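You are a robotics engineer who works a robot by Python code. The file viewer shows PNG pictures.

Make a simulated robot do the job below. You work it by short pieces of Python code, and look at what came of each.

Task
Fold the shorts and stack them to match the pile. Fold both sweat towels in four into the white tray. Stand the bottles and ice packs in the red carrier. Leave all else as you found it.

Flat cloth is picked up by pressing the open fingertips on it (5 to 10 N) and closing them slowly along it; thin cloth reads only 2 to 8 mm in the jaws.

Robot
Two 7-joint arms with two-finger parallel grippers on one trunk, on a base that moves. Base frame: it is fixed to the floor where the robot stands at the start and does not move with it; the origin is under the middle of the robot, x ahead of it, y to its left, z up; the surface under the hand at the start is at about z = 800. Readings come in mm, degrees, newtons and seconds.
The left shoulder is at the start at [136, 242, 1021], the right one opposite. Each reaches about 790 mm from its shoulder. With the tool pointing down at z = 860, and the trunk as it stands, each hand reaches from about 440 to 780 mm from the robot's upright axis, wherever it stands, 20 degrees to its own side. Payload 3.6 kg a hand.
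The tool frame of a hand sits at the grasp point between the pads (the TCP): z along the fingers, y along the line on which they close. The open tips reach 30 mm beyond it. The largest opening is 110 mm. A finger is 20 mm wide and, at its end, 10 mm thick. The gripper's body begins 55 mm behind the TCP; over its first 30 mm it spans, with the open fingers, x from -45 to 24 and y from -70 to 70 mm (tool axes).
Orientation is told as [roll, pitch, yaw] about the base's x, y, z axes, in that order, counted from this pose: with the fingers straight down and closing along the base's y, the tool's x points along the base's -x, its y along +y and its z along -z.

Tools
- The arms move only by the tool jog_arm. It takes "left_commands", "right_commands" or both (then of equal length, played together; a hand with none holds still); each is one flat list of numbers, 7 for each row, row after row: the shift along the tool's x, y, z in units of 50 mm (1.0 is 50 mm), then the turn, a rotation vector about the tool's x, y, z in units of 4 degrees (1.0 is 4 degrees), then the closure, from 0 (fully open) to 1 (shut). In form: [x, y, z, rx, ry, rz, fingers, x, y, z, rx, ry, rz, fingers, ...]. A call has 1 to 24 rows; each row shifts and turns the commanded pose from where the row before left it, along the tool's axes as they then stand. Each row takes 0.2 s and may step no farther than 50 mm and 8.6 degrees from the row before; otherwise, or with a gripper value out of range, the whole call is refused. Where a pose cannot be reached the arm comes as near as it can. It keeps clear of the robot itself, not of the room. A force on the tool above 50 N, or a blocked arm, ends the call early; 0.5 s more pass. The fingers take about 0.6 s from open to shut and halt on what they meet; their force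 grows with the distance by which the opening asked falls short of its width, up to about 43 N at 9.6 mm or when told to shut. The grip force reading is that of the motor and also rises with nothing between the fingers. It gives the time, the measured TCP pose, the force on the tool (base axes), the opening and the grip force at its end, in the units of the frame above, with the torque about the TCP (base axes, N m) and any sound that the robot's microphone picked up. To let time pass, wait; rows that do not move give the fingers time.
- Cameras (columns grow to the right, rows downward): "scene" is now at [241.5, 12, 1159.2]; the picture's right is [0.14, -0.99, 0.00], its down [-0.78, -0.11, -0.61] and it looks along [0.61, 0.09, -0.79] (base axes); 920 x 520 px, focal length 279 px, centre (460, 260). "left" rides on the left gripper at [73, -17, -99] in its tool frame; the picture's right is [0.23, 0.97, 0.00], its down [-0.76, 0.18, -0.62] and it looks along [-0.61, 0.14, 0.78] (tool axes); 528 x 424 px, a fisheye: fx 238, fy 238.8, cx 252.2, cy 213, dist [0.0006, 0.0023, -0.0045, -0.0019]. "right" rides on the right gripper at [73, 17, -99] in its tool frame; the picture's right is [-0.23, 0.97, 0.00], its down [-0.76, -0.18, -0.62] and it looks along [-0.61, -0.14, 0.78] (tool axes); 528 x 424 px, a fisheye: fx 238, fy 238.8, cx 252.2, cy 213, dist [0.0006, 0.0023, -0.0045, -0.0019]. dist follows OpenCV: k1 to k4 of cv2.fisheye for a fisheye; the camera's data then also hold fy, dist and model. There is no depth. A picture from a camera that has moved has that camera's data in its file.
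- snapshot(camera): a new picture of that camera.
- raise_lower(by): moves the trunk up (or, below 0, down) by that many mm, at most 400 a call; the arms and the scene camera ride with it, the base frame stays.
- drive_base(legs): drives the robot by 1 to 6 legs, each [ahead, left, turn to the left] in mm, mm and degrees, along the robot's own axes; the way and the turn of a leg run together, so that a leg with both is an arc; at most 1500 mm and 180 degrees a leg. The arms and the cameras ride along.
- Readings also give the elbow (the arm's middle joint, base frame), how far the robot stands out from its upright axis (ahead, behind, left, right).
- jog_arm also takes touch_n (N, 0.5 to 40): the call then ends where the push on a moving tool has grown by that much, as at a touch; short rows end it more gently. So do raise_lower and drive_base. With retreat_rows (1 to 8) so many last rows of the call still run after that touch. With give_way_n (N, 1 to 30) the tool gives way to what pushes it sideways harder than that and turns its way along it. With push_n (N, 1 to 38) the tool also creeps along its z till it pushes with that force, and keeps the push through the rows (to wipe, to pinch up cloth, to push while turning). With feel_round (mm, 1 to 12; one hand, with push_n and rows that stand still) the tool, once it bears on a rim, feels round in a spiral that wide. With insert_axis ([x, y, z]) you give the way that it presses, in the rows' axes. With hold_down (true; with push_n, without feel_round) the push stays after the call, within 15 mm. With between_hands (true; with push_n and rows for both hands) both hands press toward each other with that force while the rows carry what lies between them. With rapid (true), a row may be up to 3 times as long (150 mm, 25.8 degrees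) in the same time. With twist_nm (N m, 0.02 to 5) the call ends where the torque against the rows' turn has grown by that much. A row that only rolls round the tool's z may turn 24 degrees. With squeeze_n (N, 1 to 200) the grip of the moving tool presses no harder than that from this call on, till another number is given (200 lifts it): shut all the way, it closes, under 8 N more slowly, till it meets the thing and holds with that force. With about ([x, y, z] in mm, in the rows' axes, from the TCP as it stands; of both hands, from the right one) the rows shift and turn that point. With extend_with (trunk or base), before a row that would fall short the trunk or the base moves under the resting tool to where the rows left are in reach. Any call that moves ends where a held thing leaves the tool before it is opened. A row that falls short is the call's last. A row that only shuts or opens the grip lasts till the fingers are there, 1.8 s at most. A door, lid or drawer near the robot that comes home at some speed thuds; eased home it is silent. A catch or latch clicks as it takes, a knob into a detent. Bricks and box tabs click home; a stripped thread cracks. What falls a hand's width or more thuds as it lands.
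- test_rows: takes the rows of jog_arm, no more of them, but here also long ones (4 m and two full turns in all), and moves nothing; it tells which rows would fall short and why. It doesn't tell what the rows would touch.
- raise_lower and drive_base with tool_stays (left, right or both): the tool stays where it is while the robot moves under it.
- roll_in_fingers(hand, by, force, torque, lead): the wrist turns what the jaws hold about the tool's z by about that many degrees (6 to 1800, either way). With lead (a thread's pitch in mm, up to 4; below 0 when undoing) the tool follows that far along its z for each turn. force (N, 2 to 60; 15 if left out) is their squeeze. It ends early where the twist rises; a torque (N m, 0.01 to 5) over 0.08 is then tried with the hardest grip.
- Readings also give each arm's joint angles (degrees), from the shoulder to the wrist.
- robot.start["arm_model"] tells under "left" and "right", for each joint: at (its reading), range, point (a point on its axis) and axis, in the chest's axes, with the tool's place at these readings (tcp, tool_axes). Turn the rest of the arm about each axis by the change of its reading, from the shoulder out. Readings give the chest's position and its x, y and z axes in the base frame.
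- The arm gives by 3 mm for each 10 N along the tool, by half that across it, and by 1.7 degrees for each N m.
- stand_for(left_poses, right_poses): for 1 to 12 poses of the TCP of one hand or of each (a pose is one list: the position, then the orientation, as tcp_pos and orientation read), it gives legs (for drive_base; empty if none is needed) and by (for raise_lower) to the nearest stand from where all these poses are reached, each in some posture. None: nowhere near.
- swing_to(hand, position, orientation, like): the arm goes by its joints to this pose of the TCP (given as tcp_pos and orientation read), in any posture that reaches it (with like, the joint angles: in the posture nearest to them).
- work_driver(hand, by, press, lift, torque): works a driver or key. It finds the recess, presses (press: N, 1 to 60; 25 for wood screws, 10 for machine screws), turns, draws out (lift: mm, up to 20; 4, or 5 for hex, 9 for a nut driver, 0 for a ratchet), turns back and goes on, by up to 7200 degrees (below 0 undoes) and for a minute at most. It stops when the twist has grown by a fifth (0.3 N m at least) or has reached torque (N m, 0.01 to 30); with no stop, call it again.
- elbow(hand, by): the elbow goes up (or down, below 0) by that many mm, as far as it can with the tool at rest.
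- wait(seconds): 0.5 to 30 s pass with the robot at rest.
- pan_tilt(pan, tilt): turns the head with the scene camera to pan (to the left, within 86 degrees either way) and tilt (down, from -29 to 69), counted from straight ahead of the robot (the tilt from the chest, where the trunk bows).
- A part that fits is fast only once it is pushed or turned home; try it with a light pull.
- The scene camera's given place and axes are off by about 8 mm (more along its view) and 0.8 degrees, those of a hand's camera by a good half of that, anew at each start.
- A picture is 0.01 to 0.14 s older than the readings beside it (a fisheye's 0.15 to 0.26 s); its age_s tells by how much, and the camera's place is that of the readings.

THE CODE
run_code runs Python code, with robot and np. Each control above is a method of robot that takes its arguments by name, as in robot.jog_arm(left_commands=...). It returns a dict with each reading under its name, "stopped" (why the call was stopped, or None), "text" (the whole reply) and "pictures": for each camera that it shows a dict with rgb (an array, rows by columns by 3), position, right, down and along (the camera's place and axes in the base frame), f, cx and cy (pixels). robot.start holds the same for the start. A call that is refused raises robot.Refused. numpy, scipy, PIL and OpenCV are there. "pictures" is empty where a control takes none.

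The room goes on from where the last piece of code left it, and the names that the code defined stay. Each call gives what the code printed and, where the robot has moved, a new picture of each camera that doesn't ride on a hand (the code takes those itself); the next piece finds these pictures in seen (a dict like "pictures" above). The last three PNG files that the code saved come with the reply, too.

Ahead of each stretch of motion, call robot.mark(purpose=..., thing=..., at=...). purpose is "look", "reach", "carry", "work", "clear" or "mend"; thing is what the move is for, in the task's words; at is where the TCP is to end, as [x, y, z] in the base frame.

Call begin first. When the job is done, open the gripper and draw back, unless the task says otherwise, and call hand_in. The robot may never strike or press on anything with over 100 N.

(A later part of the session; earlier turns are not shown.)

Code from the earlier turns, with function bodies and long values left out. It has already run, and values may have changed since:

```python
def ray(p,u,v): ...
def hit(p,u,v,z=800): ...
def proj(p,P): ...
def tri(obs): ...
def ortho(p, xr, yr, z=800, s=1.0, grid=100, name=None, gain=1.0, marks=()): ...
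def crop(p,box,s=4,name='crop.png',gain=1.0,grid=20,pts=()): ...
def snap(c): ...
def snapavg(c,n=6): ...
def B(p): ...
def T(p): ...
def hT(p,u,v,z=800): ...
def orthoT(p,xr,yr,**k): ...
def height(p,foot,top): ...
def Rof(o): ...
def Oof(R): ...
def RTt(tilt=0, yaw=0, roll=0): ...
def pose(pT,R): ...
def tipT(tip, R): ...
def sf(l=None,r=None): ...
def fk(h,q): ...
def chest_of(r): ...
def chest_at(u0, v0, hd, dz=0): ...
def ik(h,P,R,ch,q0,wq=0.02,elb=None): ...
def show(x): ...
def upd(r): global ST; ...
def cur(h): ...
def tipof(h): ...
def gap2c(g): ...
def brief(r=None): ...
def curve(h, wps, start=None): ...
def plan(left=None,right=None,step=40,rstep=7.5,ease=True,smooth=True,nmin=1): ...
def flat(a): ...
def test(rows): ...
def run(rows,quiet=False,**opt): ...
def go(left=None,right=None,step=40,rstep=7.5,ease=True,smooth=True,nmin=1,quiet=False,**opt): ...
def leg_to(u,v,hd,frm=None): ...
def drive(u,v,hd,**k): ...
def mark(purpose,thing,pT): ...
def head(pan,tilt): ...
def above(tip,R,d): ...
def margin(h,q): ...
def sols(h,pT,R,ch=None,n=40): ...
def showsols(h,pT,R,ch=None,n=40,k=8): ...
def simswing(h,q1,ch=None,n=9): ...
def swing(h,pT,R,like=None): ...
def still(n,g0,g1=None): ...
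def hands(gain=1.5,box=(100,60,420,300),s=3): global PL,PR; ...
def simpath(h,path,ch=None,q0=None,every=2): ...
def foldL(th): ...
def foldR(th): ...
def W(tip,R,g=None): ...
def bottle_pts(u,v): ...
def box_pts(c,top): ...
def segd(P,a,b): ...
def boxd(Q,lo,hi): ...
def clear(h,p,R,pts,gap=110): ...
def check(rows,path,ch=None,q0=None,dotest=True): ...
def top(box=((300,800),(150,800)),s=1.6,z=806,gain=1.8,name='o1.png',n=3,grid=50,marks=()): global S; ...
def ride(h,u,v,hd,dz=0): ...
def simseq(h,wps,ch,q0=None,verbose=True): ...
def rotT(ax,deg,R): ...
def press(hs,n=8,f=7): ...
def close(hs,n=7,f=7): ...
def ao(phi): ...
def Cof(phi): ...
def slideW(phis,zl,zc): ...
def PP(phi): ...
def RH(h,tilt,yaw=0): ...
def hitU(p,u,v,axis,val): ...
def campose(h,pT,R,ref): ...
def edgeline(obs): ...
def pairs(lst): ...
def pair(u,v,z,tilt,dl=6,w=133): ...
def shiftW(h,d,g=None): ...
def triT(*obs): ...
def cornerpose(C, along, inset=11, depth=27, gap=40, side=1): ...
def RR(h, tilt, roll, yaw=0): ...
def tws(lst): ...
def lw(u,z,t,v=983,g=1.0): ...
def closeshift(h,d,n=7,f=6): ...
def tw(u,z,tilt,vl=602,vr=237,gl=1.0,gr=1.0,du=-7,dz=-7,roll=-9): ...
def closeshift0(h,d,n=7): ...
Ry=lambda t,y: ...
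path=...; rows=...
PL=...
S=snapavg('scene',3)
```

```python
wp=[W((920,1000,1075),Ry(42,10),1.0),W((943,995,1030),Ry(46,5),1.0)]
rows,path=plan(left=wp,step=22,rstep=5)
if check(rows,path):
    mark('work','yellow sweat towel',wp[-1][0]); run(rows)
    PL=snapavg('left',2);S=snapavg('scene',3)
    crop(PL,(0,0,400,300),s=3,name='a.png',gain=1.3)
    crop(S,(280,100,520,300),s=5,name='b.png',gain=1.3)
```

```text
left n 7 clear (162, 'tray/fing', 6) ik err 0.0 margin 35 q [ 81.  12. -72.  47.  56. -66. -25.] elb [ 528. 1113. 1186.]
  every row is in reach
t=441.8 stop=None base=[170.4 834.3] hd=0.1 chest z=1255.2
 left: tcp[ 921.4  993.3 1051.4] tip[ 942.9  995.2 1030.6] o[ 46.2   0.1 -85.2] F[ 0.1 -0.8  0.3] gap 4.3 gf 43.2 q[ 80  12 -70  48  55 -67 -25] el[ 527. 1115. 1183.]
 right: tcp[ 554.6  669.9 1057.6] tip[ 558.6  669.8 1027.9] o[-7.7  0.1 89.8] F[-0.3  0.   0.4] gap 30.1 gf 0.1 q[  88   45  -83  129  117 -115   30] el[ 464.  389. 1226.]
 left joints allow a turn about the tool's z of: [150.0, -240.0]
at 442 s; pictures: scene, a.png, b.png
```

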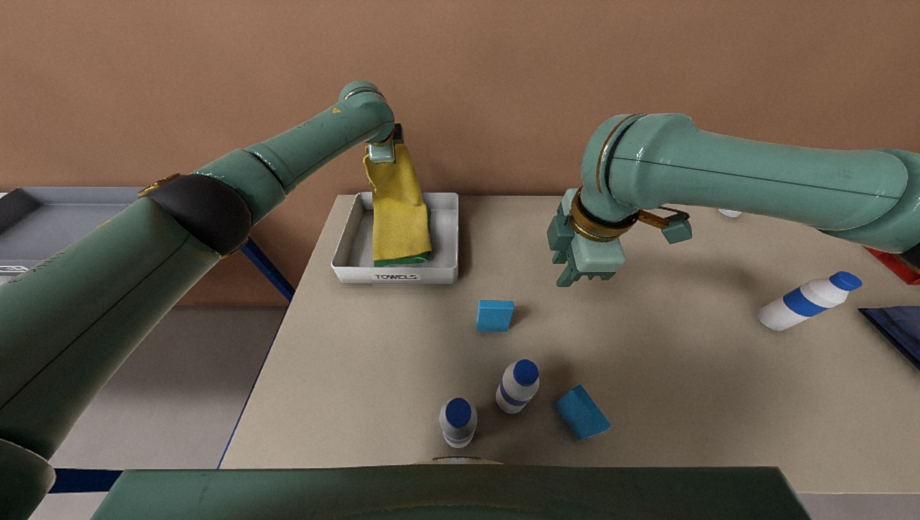

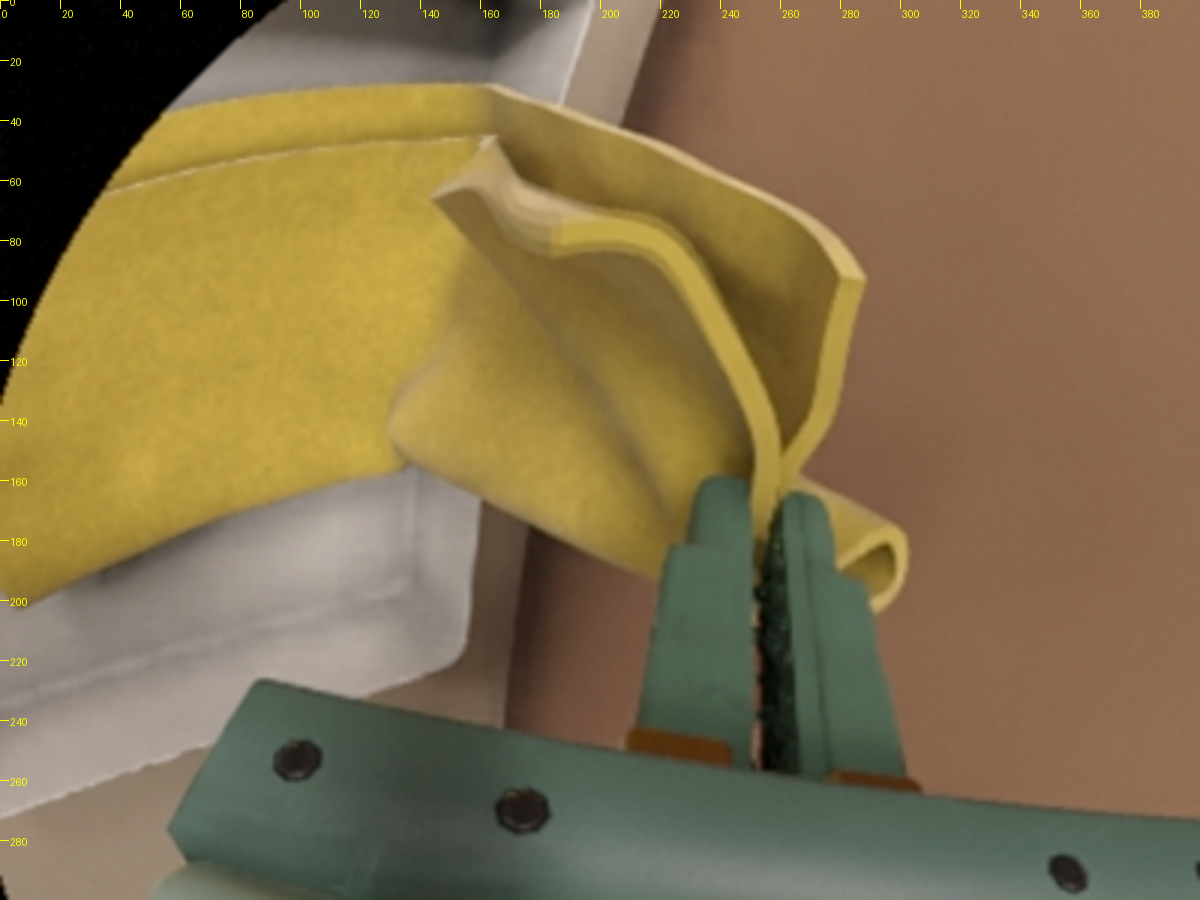

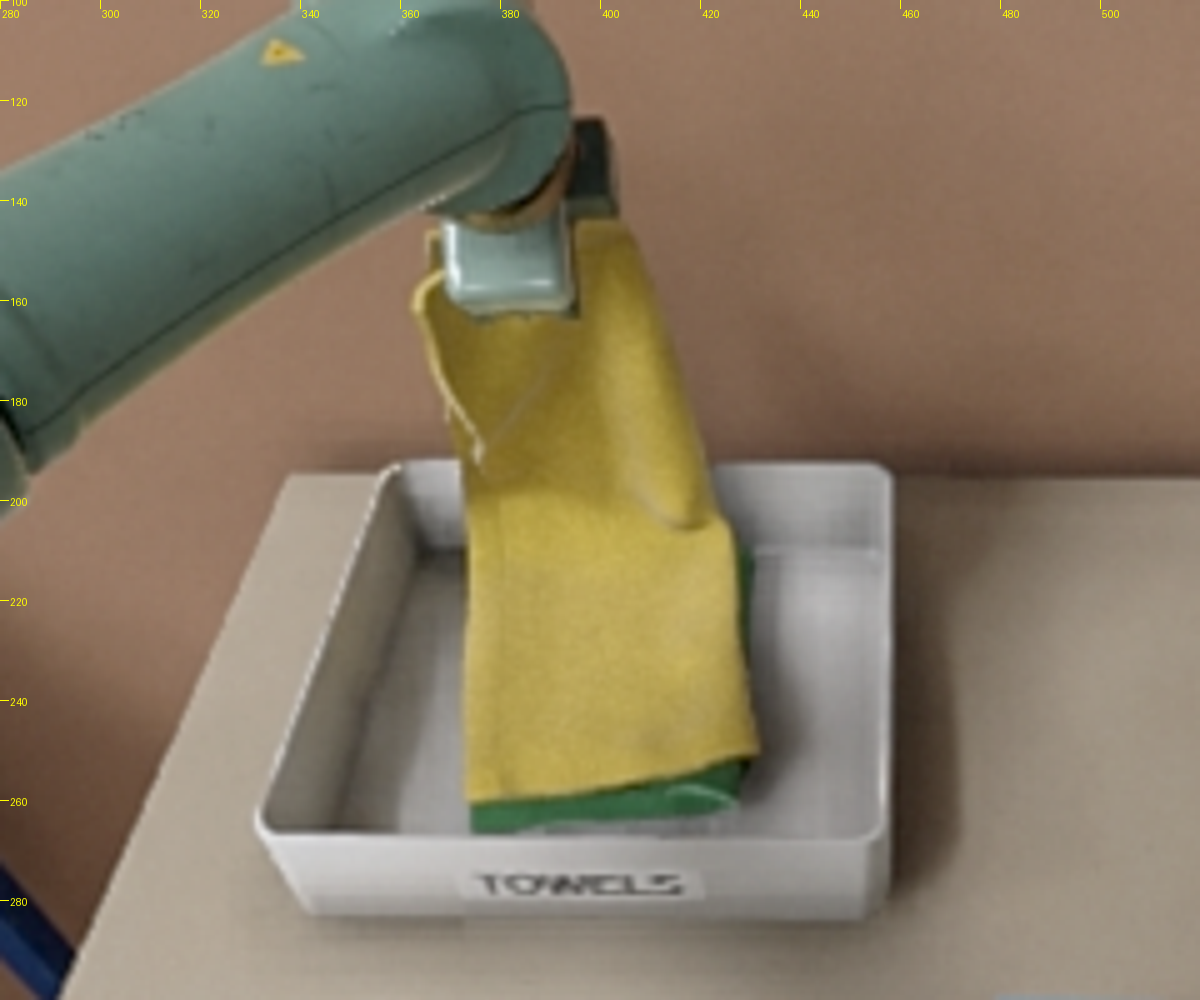

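```python
brief()
print(tipof('left'))
for nm,(px,py) in dict(nl=(374,260),nr=(431.5,250),bendL=(373,197),bendM=(395,199),bendR=(425,204)).items():
    print(nm,hT(S,px,py,834).round())
for nm,(px,py) in dict(bendL=(162,28),bendL2=(160,47),bendR=(136,155),mid=(150,100)).items():
    print(nm,hT(PL,px,py,834).round())
orthoT(S,(680,1020),(820,1160),s=3,z=834,gain=1.3,name='o1.png',grid=50)
```

```text
t=441.8 stop=None base=[170.4 834.3] hd=0.1 chest z=1255.2
 left: tcp[ 921.4  993.3 1051.4] tip[ 942.9  995.2 1030.6] o[ 46.2   0.1 -85.2] F[ 0.1 -0.8  0.3] gap 4.3 gf 43.2 q[ 80  12 -70  48  55 -67 -25] el[ 527. 1115. 1183.]
 right: tcp[ 554.6  669.9 1057.6] tip[ 558.6  669.8 1027.9] o[-7.7  0.1 89.8] F[-0.3  0.   0.4] gap 30.1 gf 0.1 q[  88   45  -83  129  117 -115   30] el[ 464.  389. 1226.]
 left joints allow a turn about the tool's z of: [150.0, -240.0]
[ 942.9  995.2 1030.6]
nl [ 745. 1052.  834.]
nr [779. 907. 834.]
bendL [ 994. 1103.  834.]
bendM [ 984. 1033.  834.]
bendR [961. 939. 834.]
bendL [ 960. 1086.  834.]
bendL2 [ 963. 1063.  834.]
bendR [952. 922. 834.]
mid [963. 996. 834.]
at 442 s; pictures: o1.png
```

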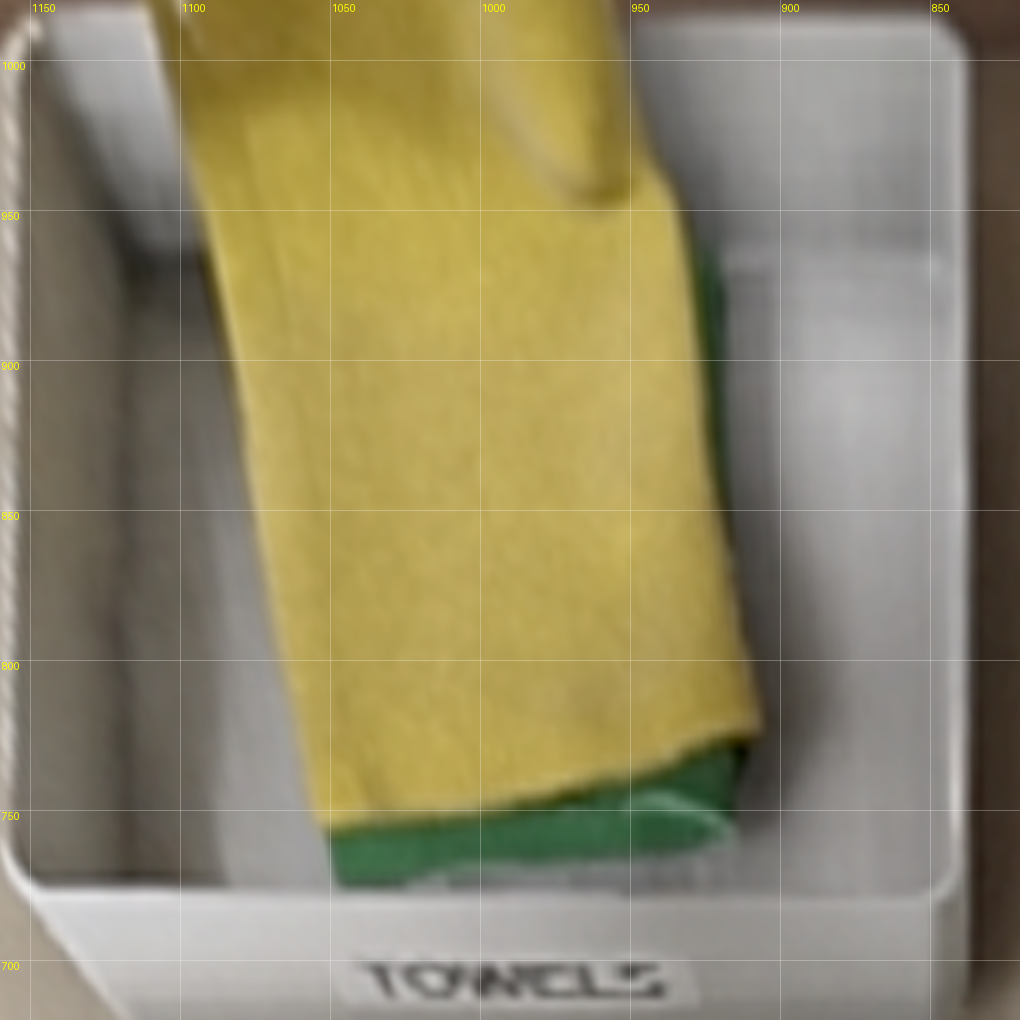

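```python
wp=[W((897,996,1014),Ry(42,6),1.0),W((841,990,970),Ry(38,7),1.0),W((800,985,916),Ry(32,7),1.0),W((784,983,882),Ry(26,7),1.0)]
rows,path=plan(left=wp,step=24,rstep=5)
if check(rows,path):
    mark('work','yellow sweat towel',wp[-1][0]); run(rows)
    PL=snapavg('left',2);S=snapavg('scene',3)
    crop(PL,(40,0,480,330),s=3,name='a.png',gain=1.3)
    crop(S,(280,100,520,300),s=5,name='b.png',gain=1.3)
```

```text
left n 11 clear (64, 'tray/body', 10) ik err 0.0 margin 37 q [ 65.  24. -73.  77.  65. -87.  -4.] elb [ 484. 1174. 1109.]
  every row is in reach
t=445.6 stop=None base=[170.4 834.3] hd=0.1 chest z=1255.6
 left: tcp[770.6 980.7 908.5] tip[783.7 982.3 881.6] o[ 26.1   0.1 -82.9] F[ 0.4 -0.7  0.2] gap 4.3 gf 42.9 q[ 64  24 -73  77  64 -88  -4] el[ 483. 1174. 1107.]
 right: tcp[ 554.5  669.8 1057.5] tip[ 558.6  669.7 1027.8] o[-7.7  0.1 89.8] F[-0.6  0.   0.3] gap 30.1 gf 0.0 q[  88   45  -83  129  117 -115   30] el[ 464.  389. 1226.]
 left joints allow a turn about the tool's z of: [170.0, -220.0]
at 446 s; pictures: scene, a.png, b.png
```

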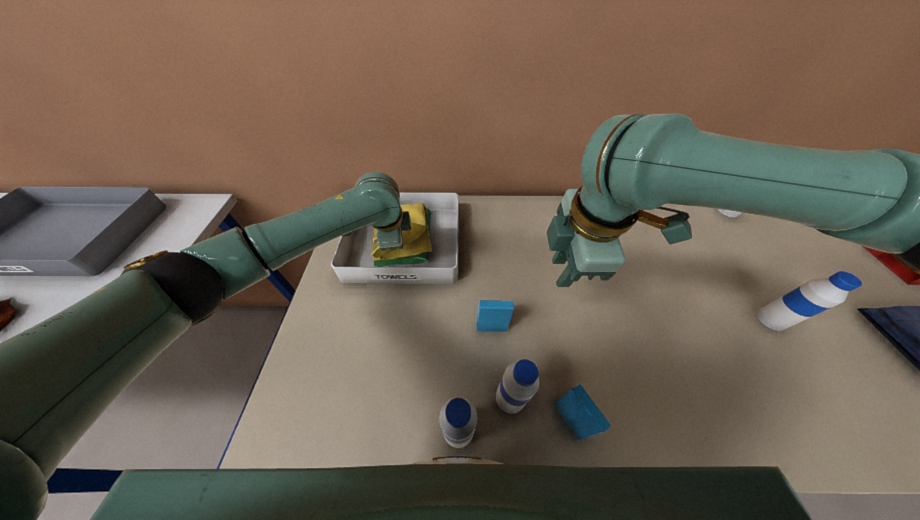

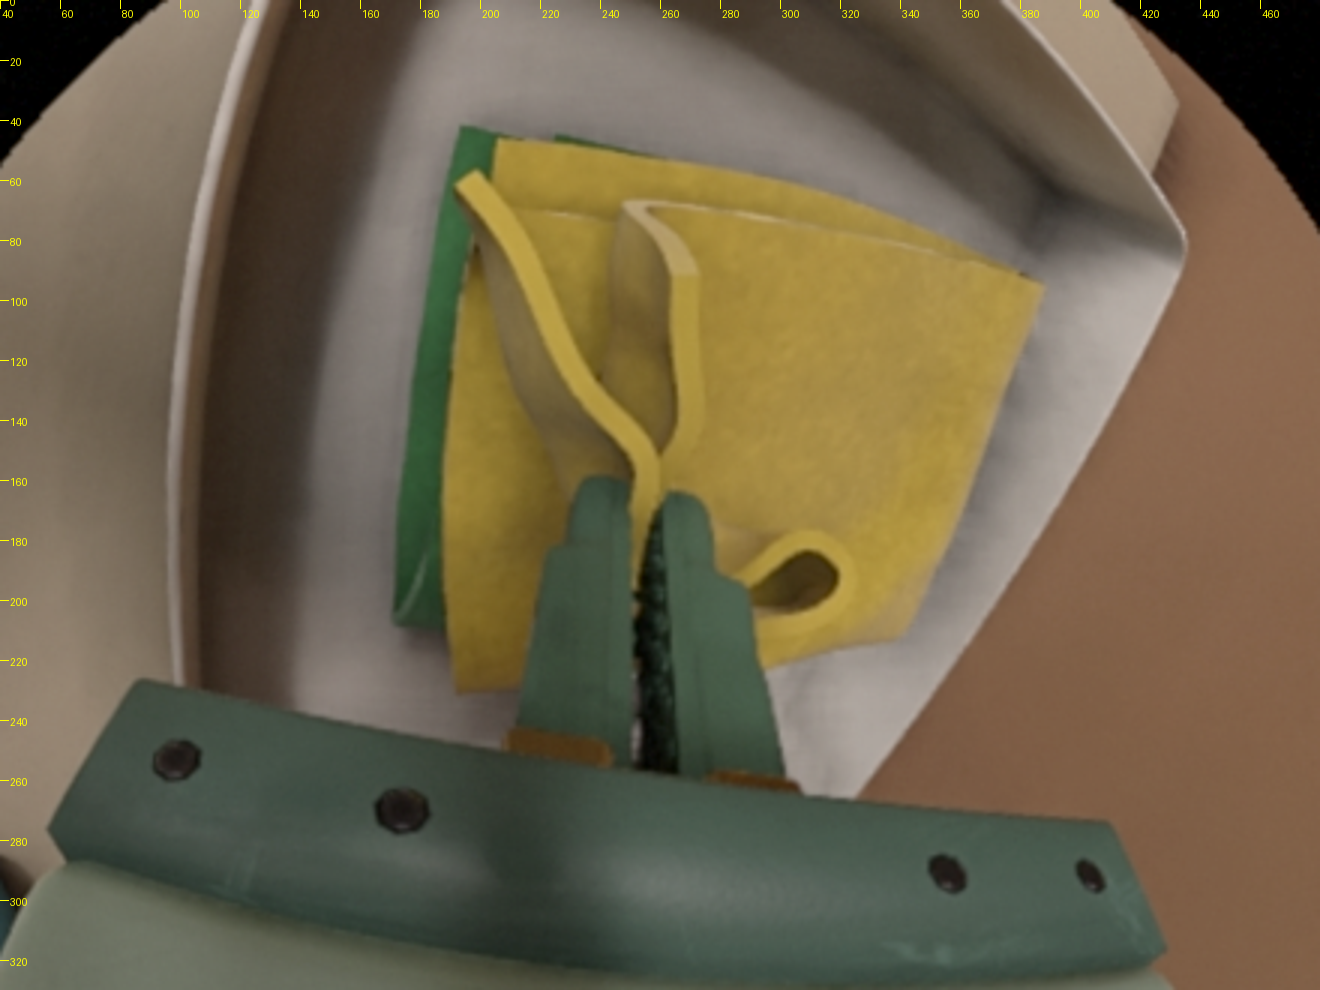

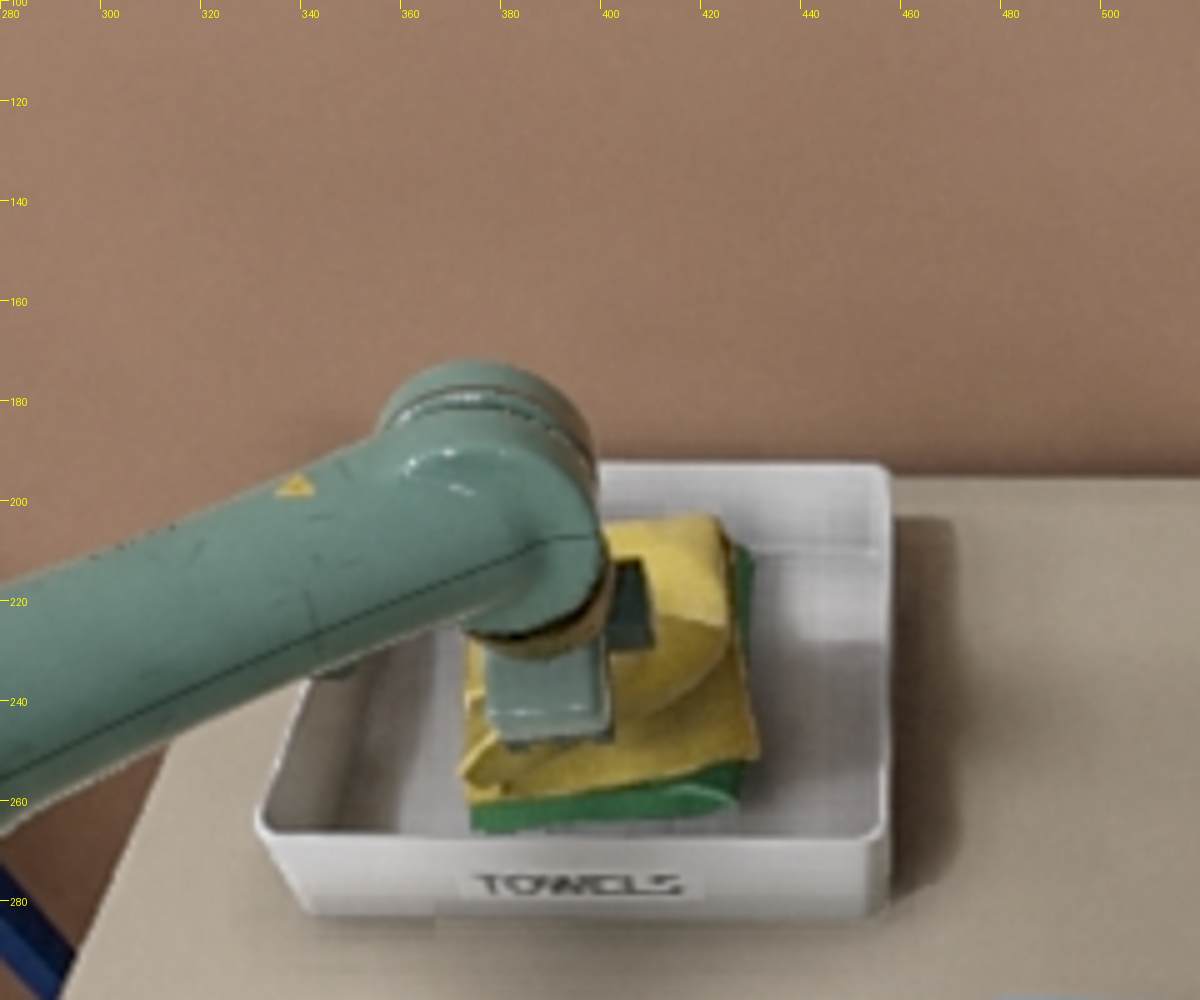

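```python
for z in (828,836):
  print(z,[ (nm,hT(PL,px,py,z).round()[:2].tolist()) for nm,(px,py) in dict(nl=(206,46),nm=(191,130),nm2=(188,170),nr=(191,230),fl=(387,95),fm=(365,155),fr=(341,212),gl=(193,42),gr=(171,207)).items()])
print(triT((PL,191,230),(S,431.5,250.3)))
print(triT((PL,206,46),(S,374,260)))
print(triT((PL,341,212),(S,424,203.5)))
print(triT((PL,195,59),(S,372.5,254)))
orthoT(PL,(690,1000),(850,1130),s=3,z=834,gain=1.3,name='o1.png',grid=50)
```

```text
828 [('nl', [748.0, 1051.0]), ('nm', [754.0, 989.0]), ('nm2', [760.0, 956.0]), ('nr', [775.0, 889.0]), ('fl', [956.0, 1082.0]), ('fm', [974.0, 1001.0]), ('fr', [998.0, 907.0]), ('gl', [738.0, 1051.0]), ('gr', [751.0, 918.0])]
836 [('nl', [745.0, 1051.0]), ('nm', [752.0, 992.0]), ('nm2', [757.0, 960.0]), ('nr', [772.0, 897.0]), ('fl', [944.0, 1081.0]), ('fm', [961.0, 1004.0]), ('fr', [984.0, 914.0]), ('gl', [737.0, 1051.0]), ('gr', [749.0, 924.0])]
[767.9 905.8 845.6] [array([0.4, 0.3]), array([-0. ,  0.2])]
[767.9 905.8 845.6]
[ 745.2 1051.2  835.4] [array([-0.4, -1. ]), array([ 0.3, -0.2])]
[ 745.2 1051.2  835.4]
[932.2 937.1 862.6] [array([-1.2, -0.2]), array([-0.2, -0.5])]
[932.2 937.1 862.6]
[ 730.8 1042.4  876.8] [array([-0.3, -0.5]), array([ 0.1, -0.1])]
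[ 730.8 1042.4  876.8]
at 446 s; pictures: o1.png
```

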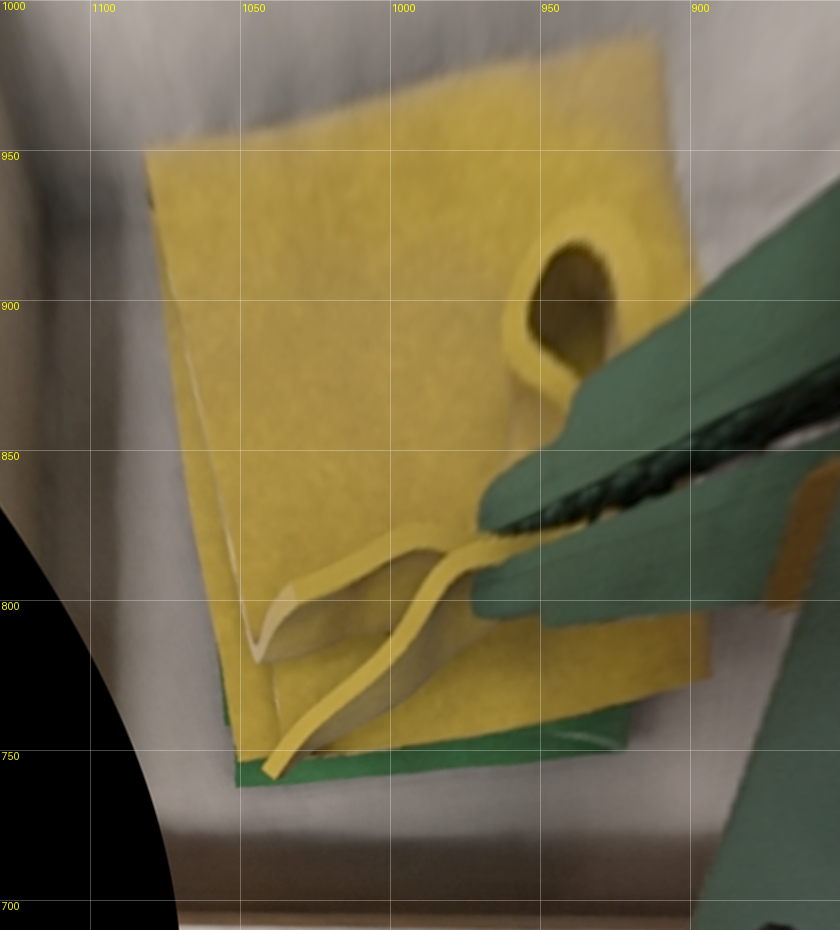

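```python
wp=[W((775,981,862),Ry(22,8),1.0),W((771,981,847),Ry(20,8),1.0)]
rows,path=plan(left=wp,step=8,rstep=3)
if check(rows,path):
    mark('work','yellow sweat towel',wp[-1][0]); run(rows,touch_n=4)
    PL=snapavg('left',2);S=snapavg('scene',3)
    crop(PL,(40,0,480,330),s=3,name='a.png',gain=1.3)
    crop(S,(280,100,520,300),s=5,name='b.png',gain=1.3)
```

```text
left n 6 clear (41, 'tray/body', 5) ik err 0.0 margin 44 q [ 63.  21. -73.  71.  68. -87.  -7.] elb [ 482. 1160. 1098.]
  every row is in reach
t=447.6 stop=None base=[170.4 834.3] hd=0.1 chest z=1255.7
 left: tcp[761.1 979.5 876.3] tip[771.4 980.9 848.1] o[ 20.1  -0.1 -82. ] F[-0.  -0.7  2.4] gap 4.3 gf 43.1 q[ 62  21 -72  71  68 -87  -7] el[ 482. 1160. 1098.]
 right: tcp[ 554.2  669.9 1057.6] tip[ 558.2  669.8 1027.9] o[-7.7  0.1 89.8] F[-0.6  0.3  0.1] gap 30.1 gf 0.0 q[  88   45  -83  129  117 -115   30] el[ 464.  389. 1226.]
 left joints allow a turn about the tool's z of: [170.0, -220.0]
at 448 s; pictures: scene, a.png, b.png
```

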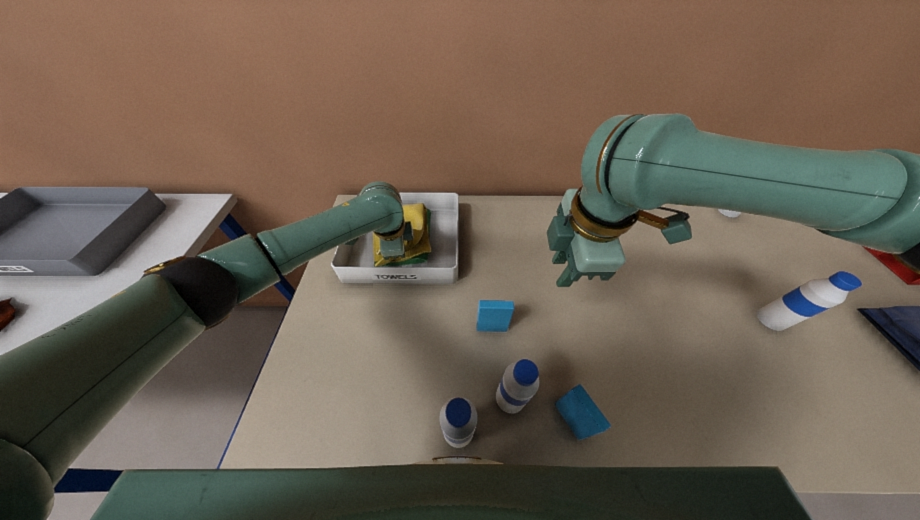

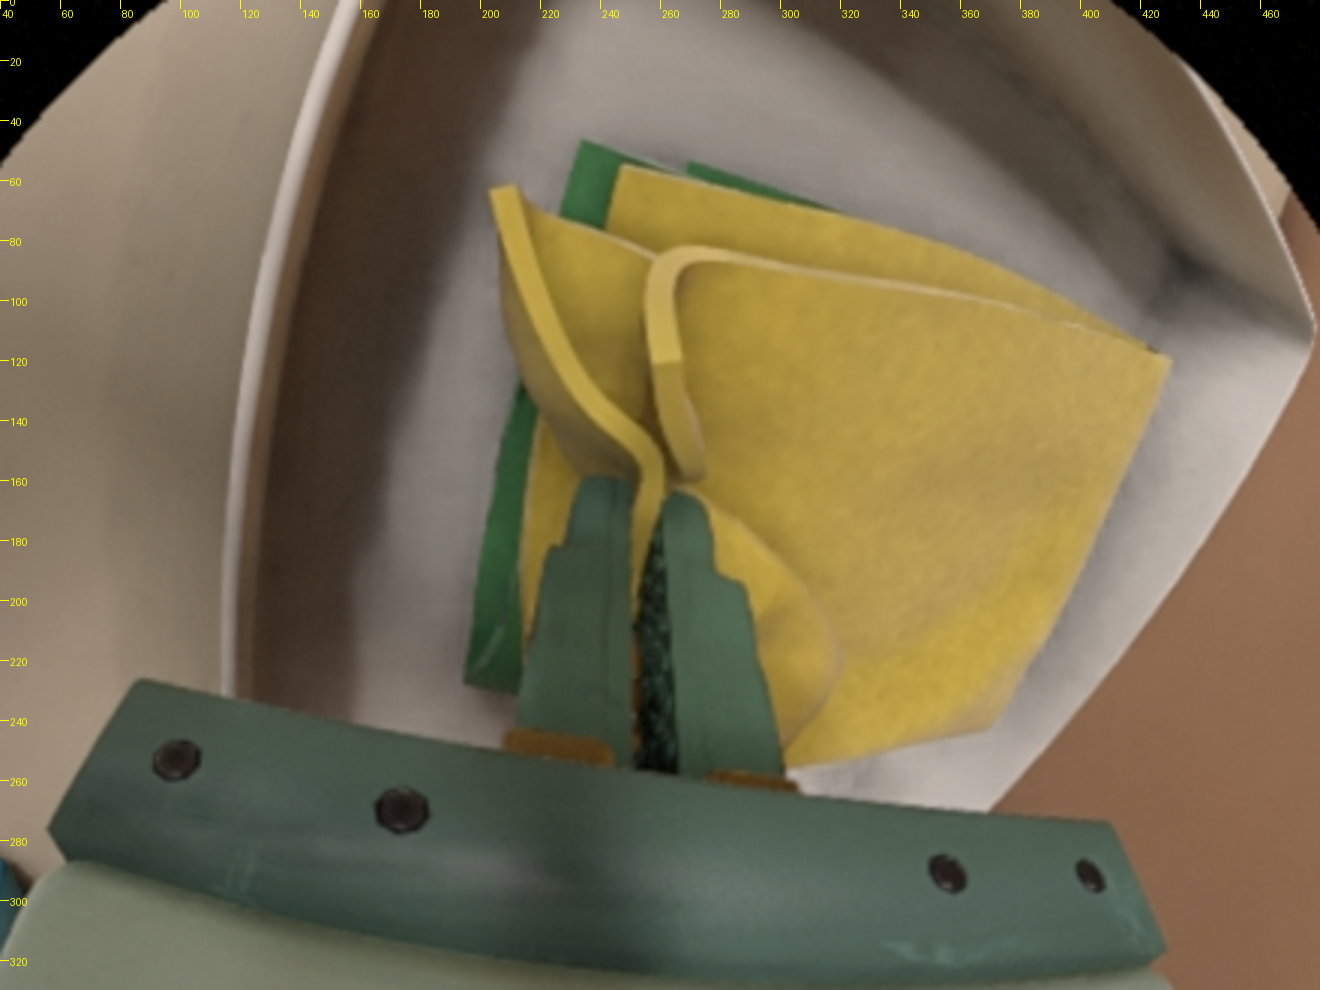

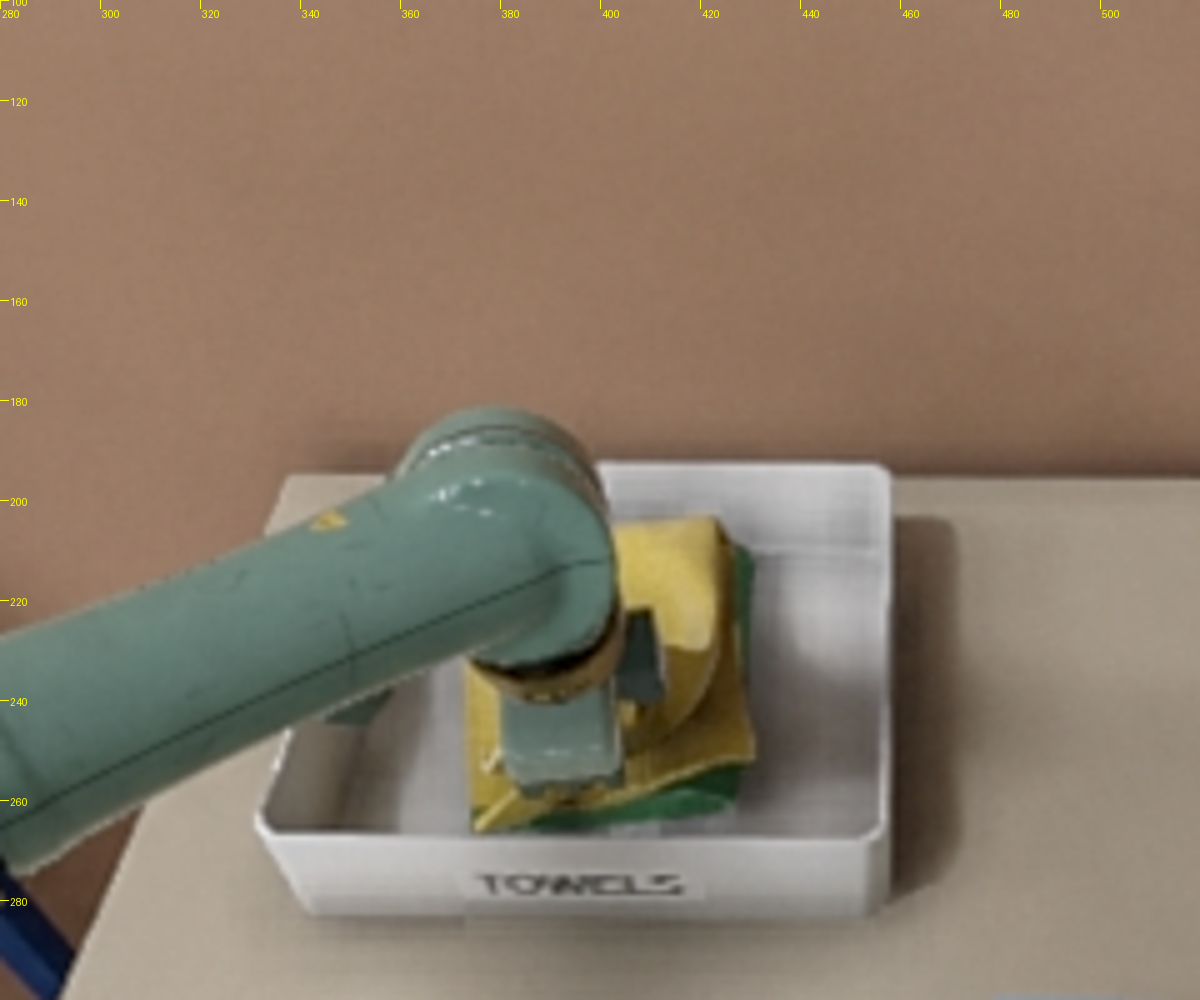

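```python
g=gap2c(22)
wp=[W((770,981,852),Ry(20,8),g)]
rows,path=plan(left=wp,nmin=3,ease=False)
mark('clear','yellow sweat towel',W((720,975,960),Ry(15,4))[0])
run(rows)
wp=[W((750,978,855),Ry(20,8),g),W((735,976,878),Ry(18,7),g),W((722,975,960),Ry(15,4),g)]
rows,path=plan(left=wp,step=16,rstep=4)
if check(rows,path):
    run(rows)
    PL=snapavg('left',2);S=snapavg('scene',3)
    crop(PL,(40,0,480,330),s=3,name='a.png',gain=1.3)
    crop(S,(280,100,520,300),s=5,name='b.png',gain=1.3)
```

```text
t=448.5 stop=None base=[170.4 834.3] hd=0.1 chest z=1255.7
 left: tcp[759.5 979.5 878.7] tip[769.4 981.  850.4] o[ 19.6   0.1 -82. ] F[ 0.1 -0.6  0.6] gap 22.3 gf 0.1 q[ 63  21 -72  72  69 -88  -6] el[ 483. 1161. 1100.]
 right: tcp[ 554.6  669.7 1057.5] tip[ 558.6  669.6 1027.8] o[-7.7  0.1 89.8] F[-0.6  0.   0.4] gap 30.1 gf 0.2 q[  88   45  -83  129  117 -115   30] el[ 464.  389. 1226.]
 left joints allow a turn about the tool's z of: [170.0, -220.0]
  left n 10 clear (18, 'tray/fing', 3) ik err 0.0 margin 45 q [  71.   29.  -71.   92.   91. -110.    6.] elb [ 490. 1200. 1146.]
  every row is in reach
t=450.9 stop=None base=[170.4 834.3] hd=0.1 chest z=1255.7
 left: tcp[713.8 975.2 989.7] tip[721.7 975.8 960.8] o[ 15.3   0.  -85.9] F[-0.1 -0.5  0. ] gap 22.3 gf 0.1 q[  71   29  -70   92   91 -110    7] el[ 489. 1201. 1145.]
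 right: tcp[ 554.5  669.8 1057.5] tip[ 558.6  669.7 1027.8] o[-7.7  0.1 89.8] F[-0.4  0.1  0.3] gap 30.1 gf 0.0 q[  88   45  -83  129  117 -115   30] el[ 464.  389. 1226.]
 left joints allow a turn about the tool's z of: [170.0, -160.0]
at 451 s; pictures: scene, a.png, b.png
```

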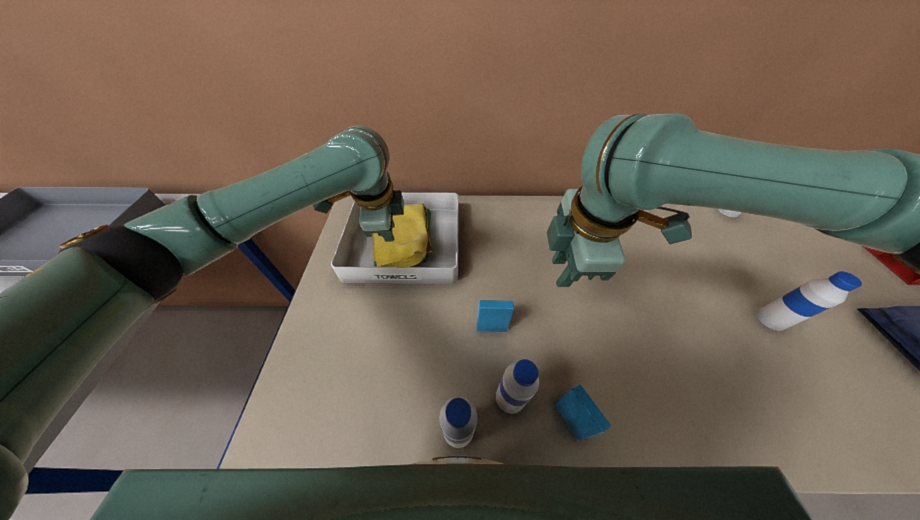

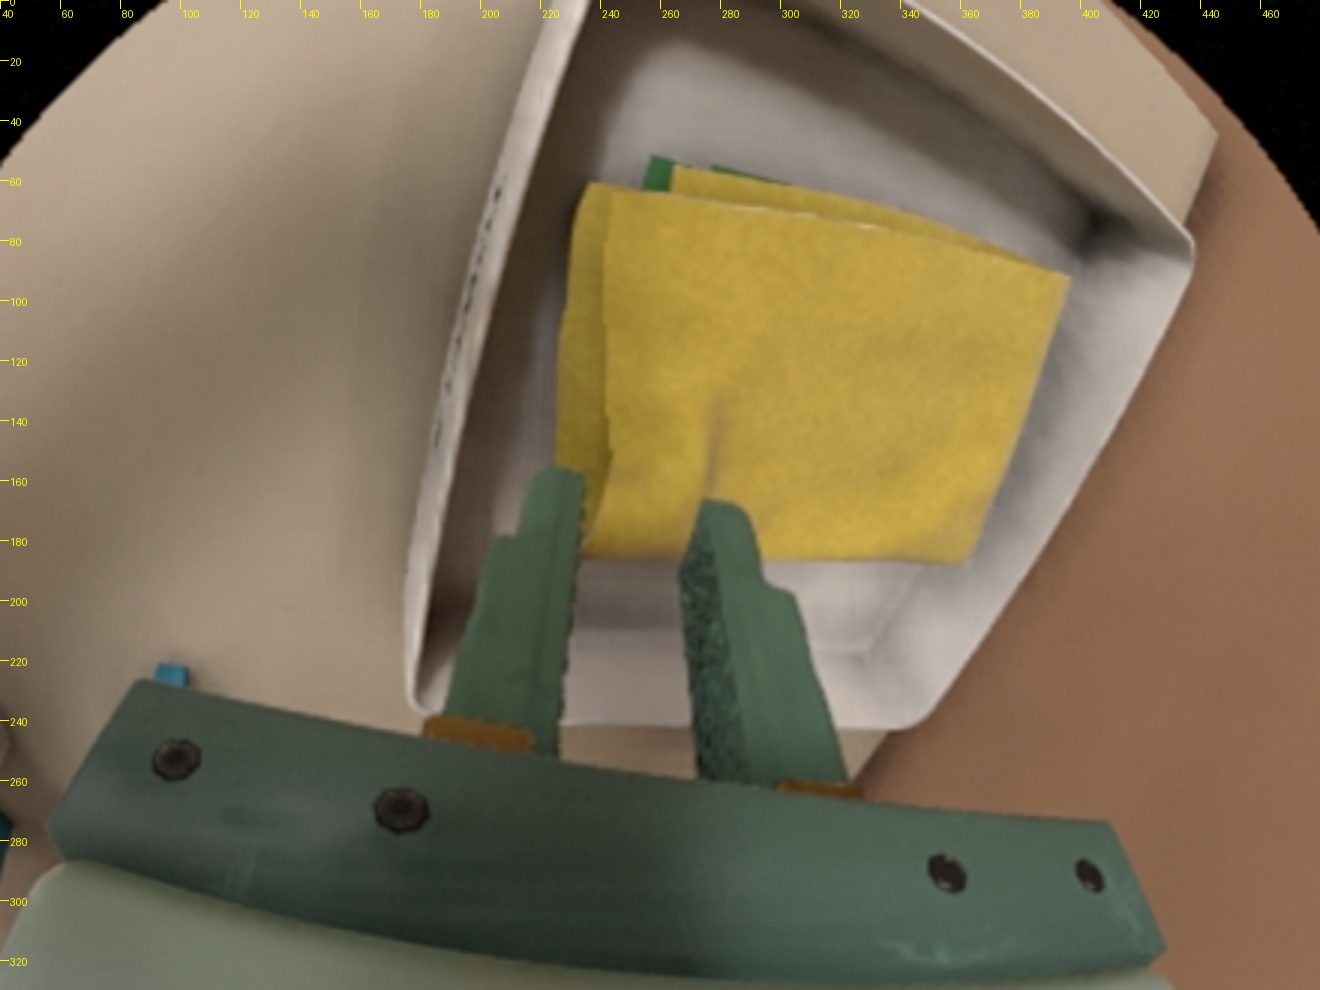

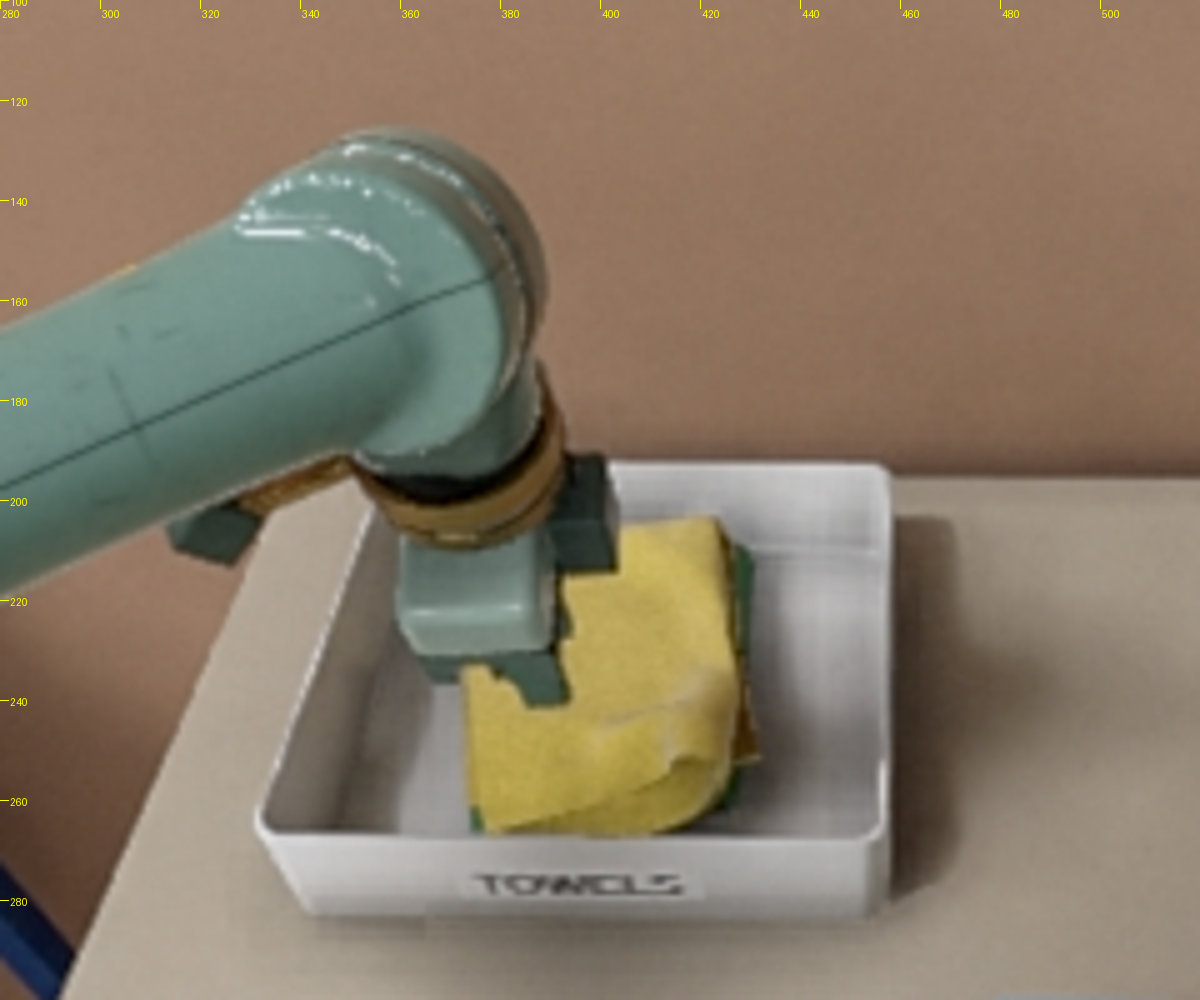

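```python
PL=snapavg('left',4);S=snapavg('scene',5);PR=snapavg('right',3)
orthoT(PL,(680,1000),(850,1130),s=3.2,z=838,gain=1.2,name='o1.png',grid=50)
crop(S,(350,190,450,280),s=12,name='b.png',gain=1.0,grid=10)
crop(PR,(0,130,300,330),s=4,name='a.png',gain=1.3)
for z in (825,835,845):
  print(z,[ (nm,hT(PL,px,py,z).round()[:2].tolist()) for nm,(px,py) in dict(l3=(236,61),l4=(244,64),l1=(264,55),m3=(226,130),m4=(242,130),r=(235,185),fl=(396,92),fr=(363,187)).items()])
```

```text
825 [('l3', [722.0, 1037.0]), ('l4', [731.0, 1036.0]), ('l1', [748.0, 1051.0]), ('m3', [732.0, 957.0]), ('m4', [751.0, 961.0]), ('r', [763.0, 884.0]), ('fl', [953.0, 1083.0]), ('fr', [990.0, 914.0])]
835 [('l3', [719.0, 1037.0]), ('l4', [728.0, 1036.0]), ('l1', [745.0, 1051.0]), ('m3', [730.0, 961.0]), ('m4', [748.0, 964.0]), ('r', [760.0, 890.0]), ('fl', [942.0, 1081.0]), ('fr', [977.0, 919.0])]
845 [('l3', [717.0, 1037.0]), ('l4', [726.0, 1036.0]), ('l1', [742.0, 1051.0]), ('m3', [727.0, 964.0]), ('m4', [744.0, 968.0]), ('r', [756.0, 897.0]), ('fl', [931.0, 1080.0]), ('fr', [964.0, 924.0])]
at 451 s; pictures: o1.png, b.png, a.png
```

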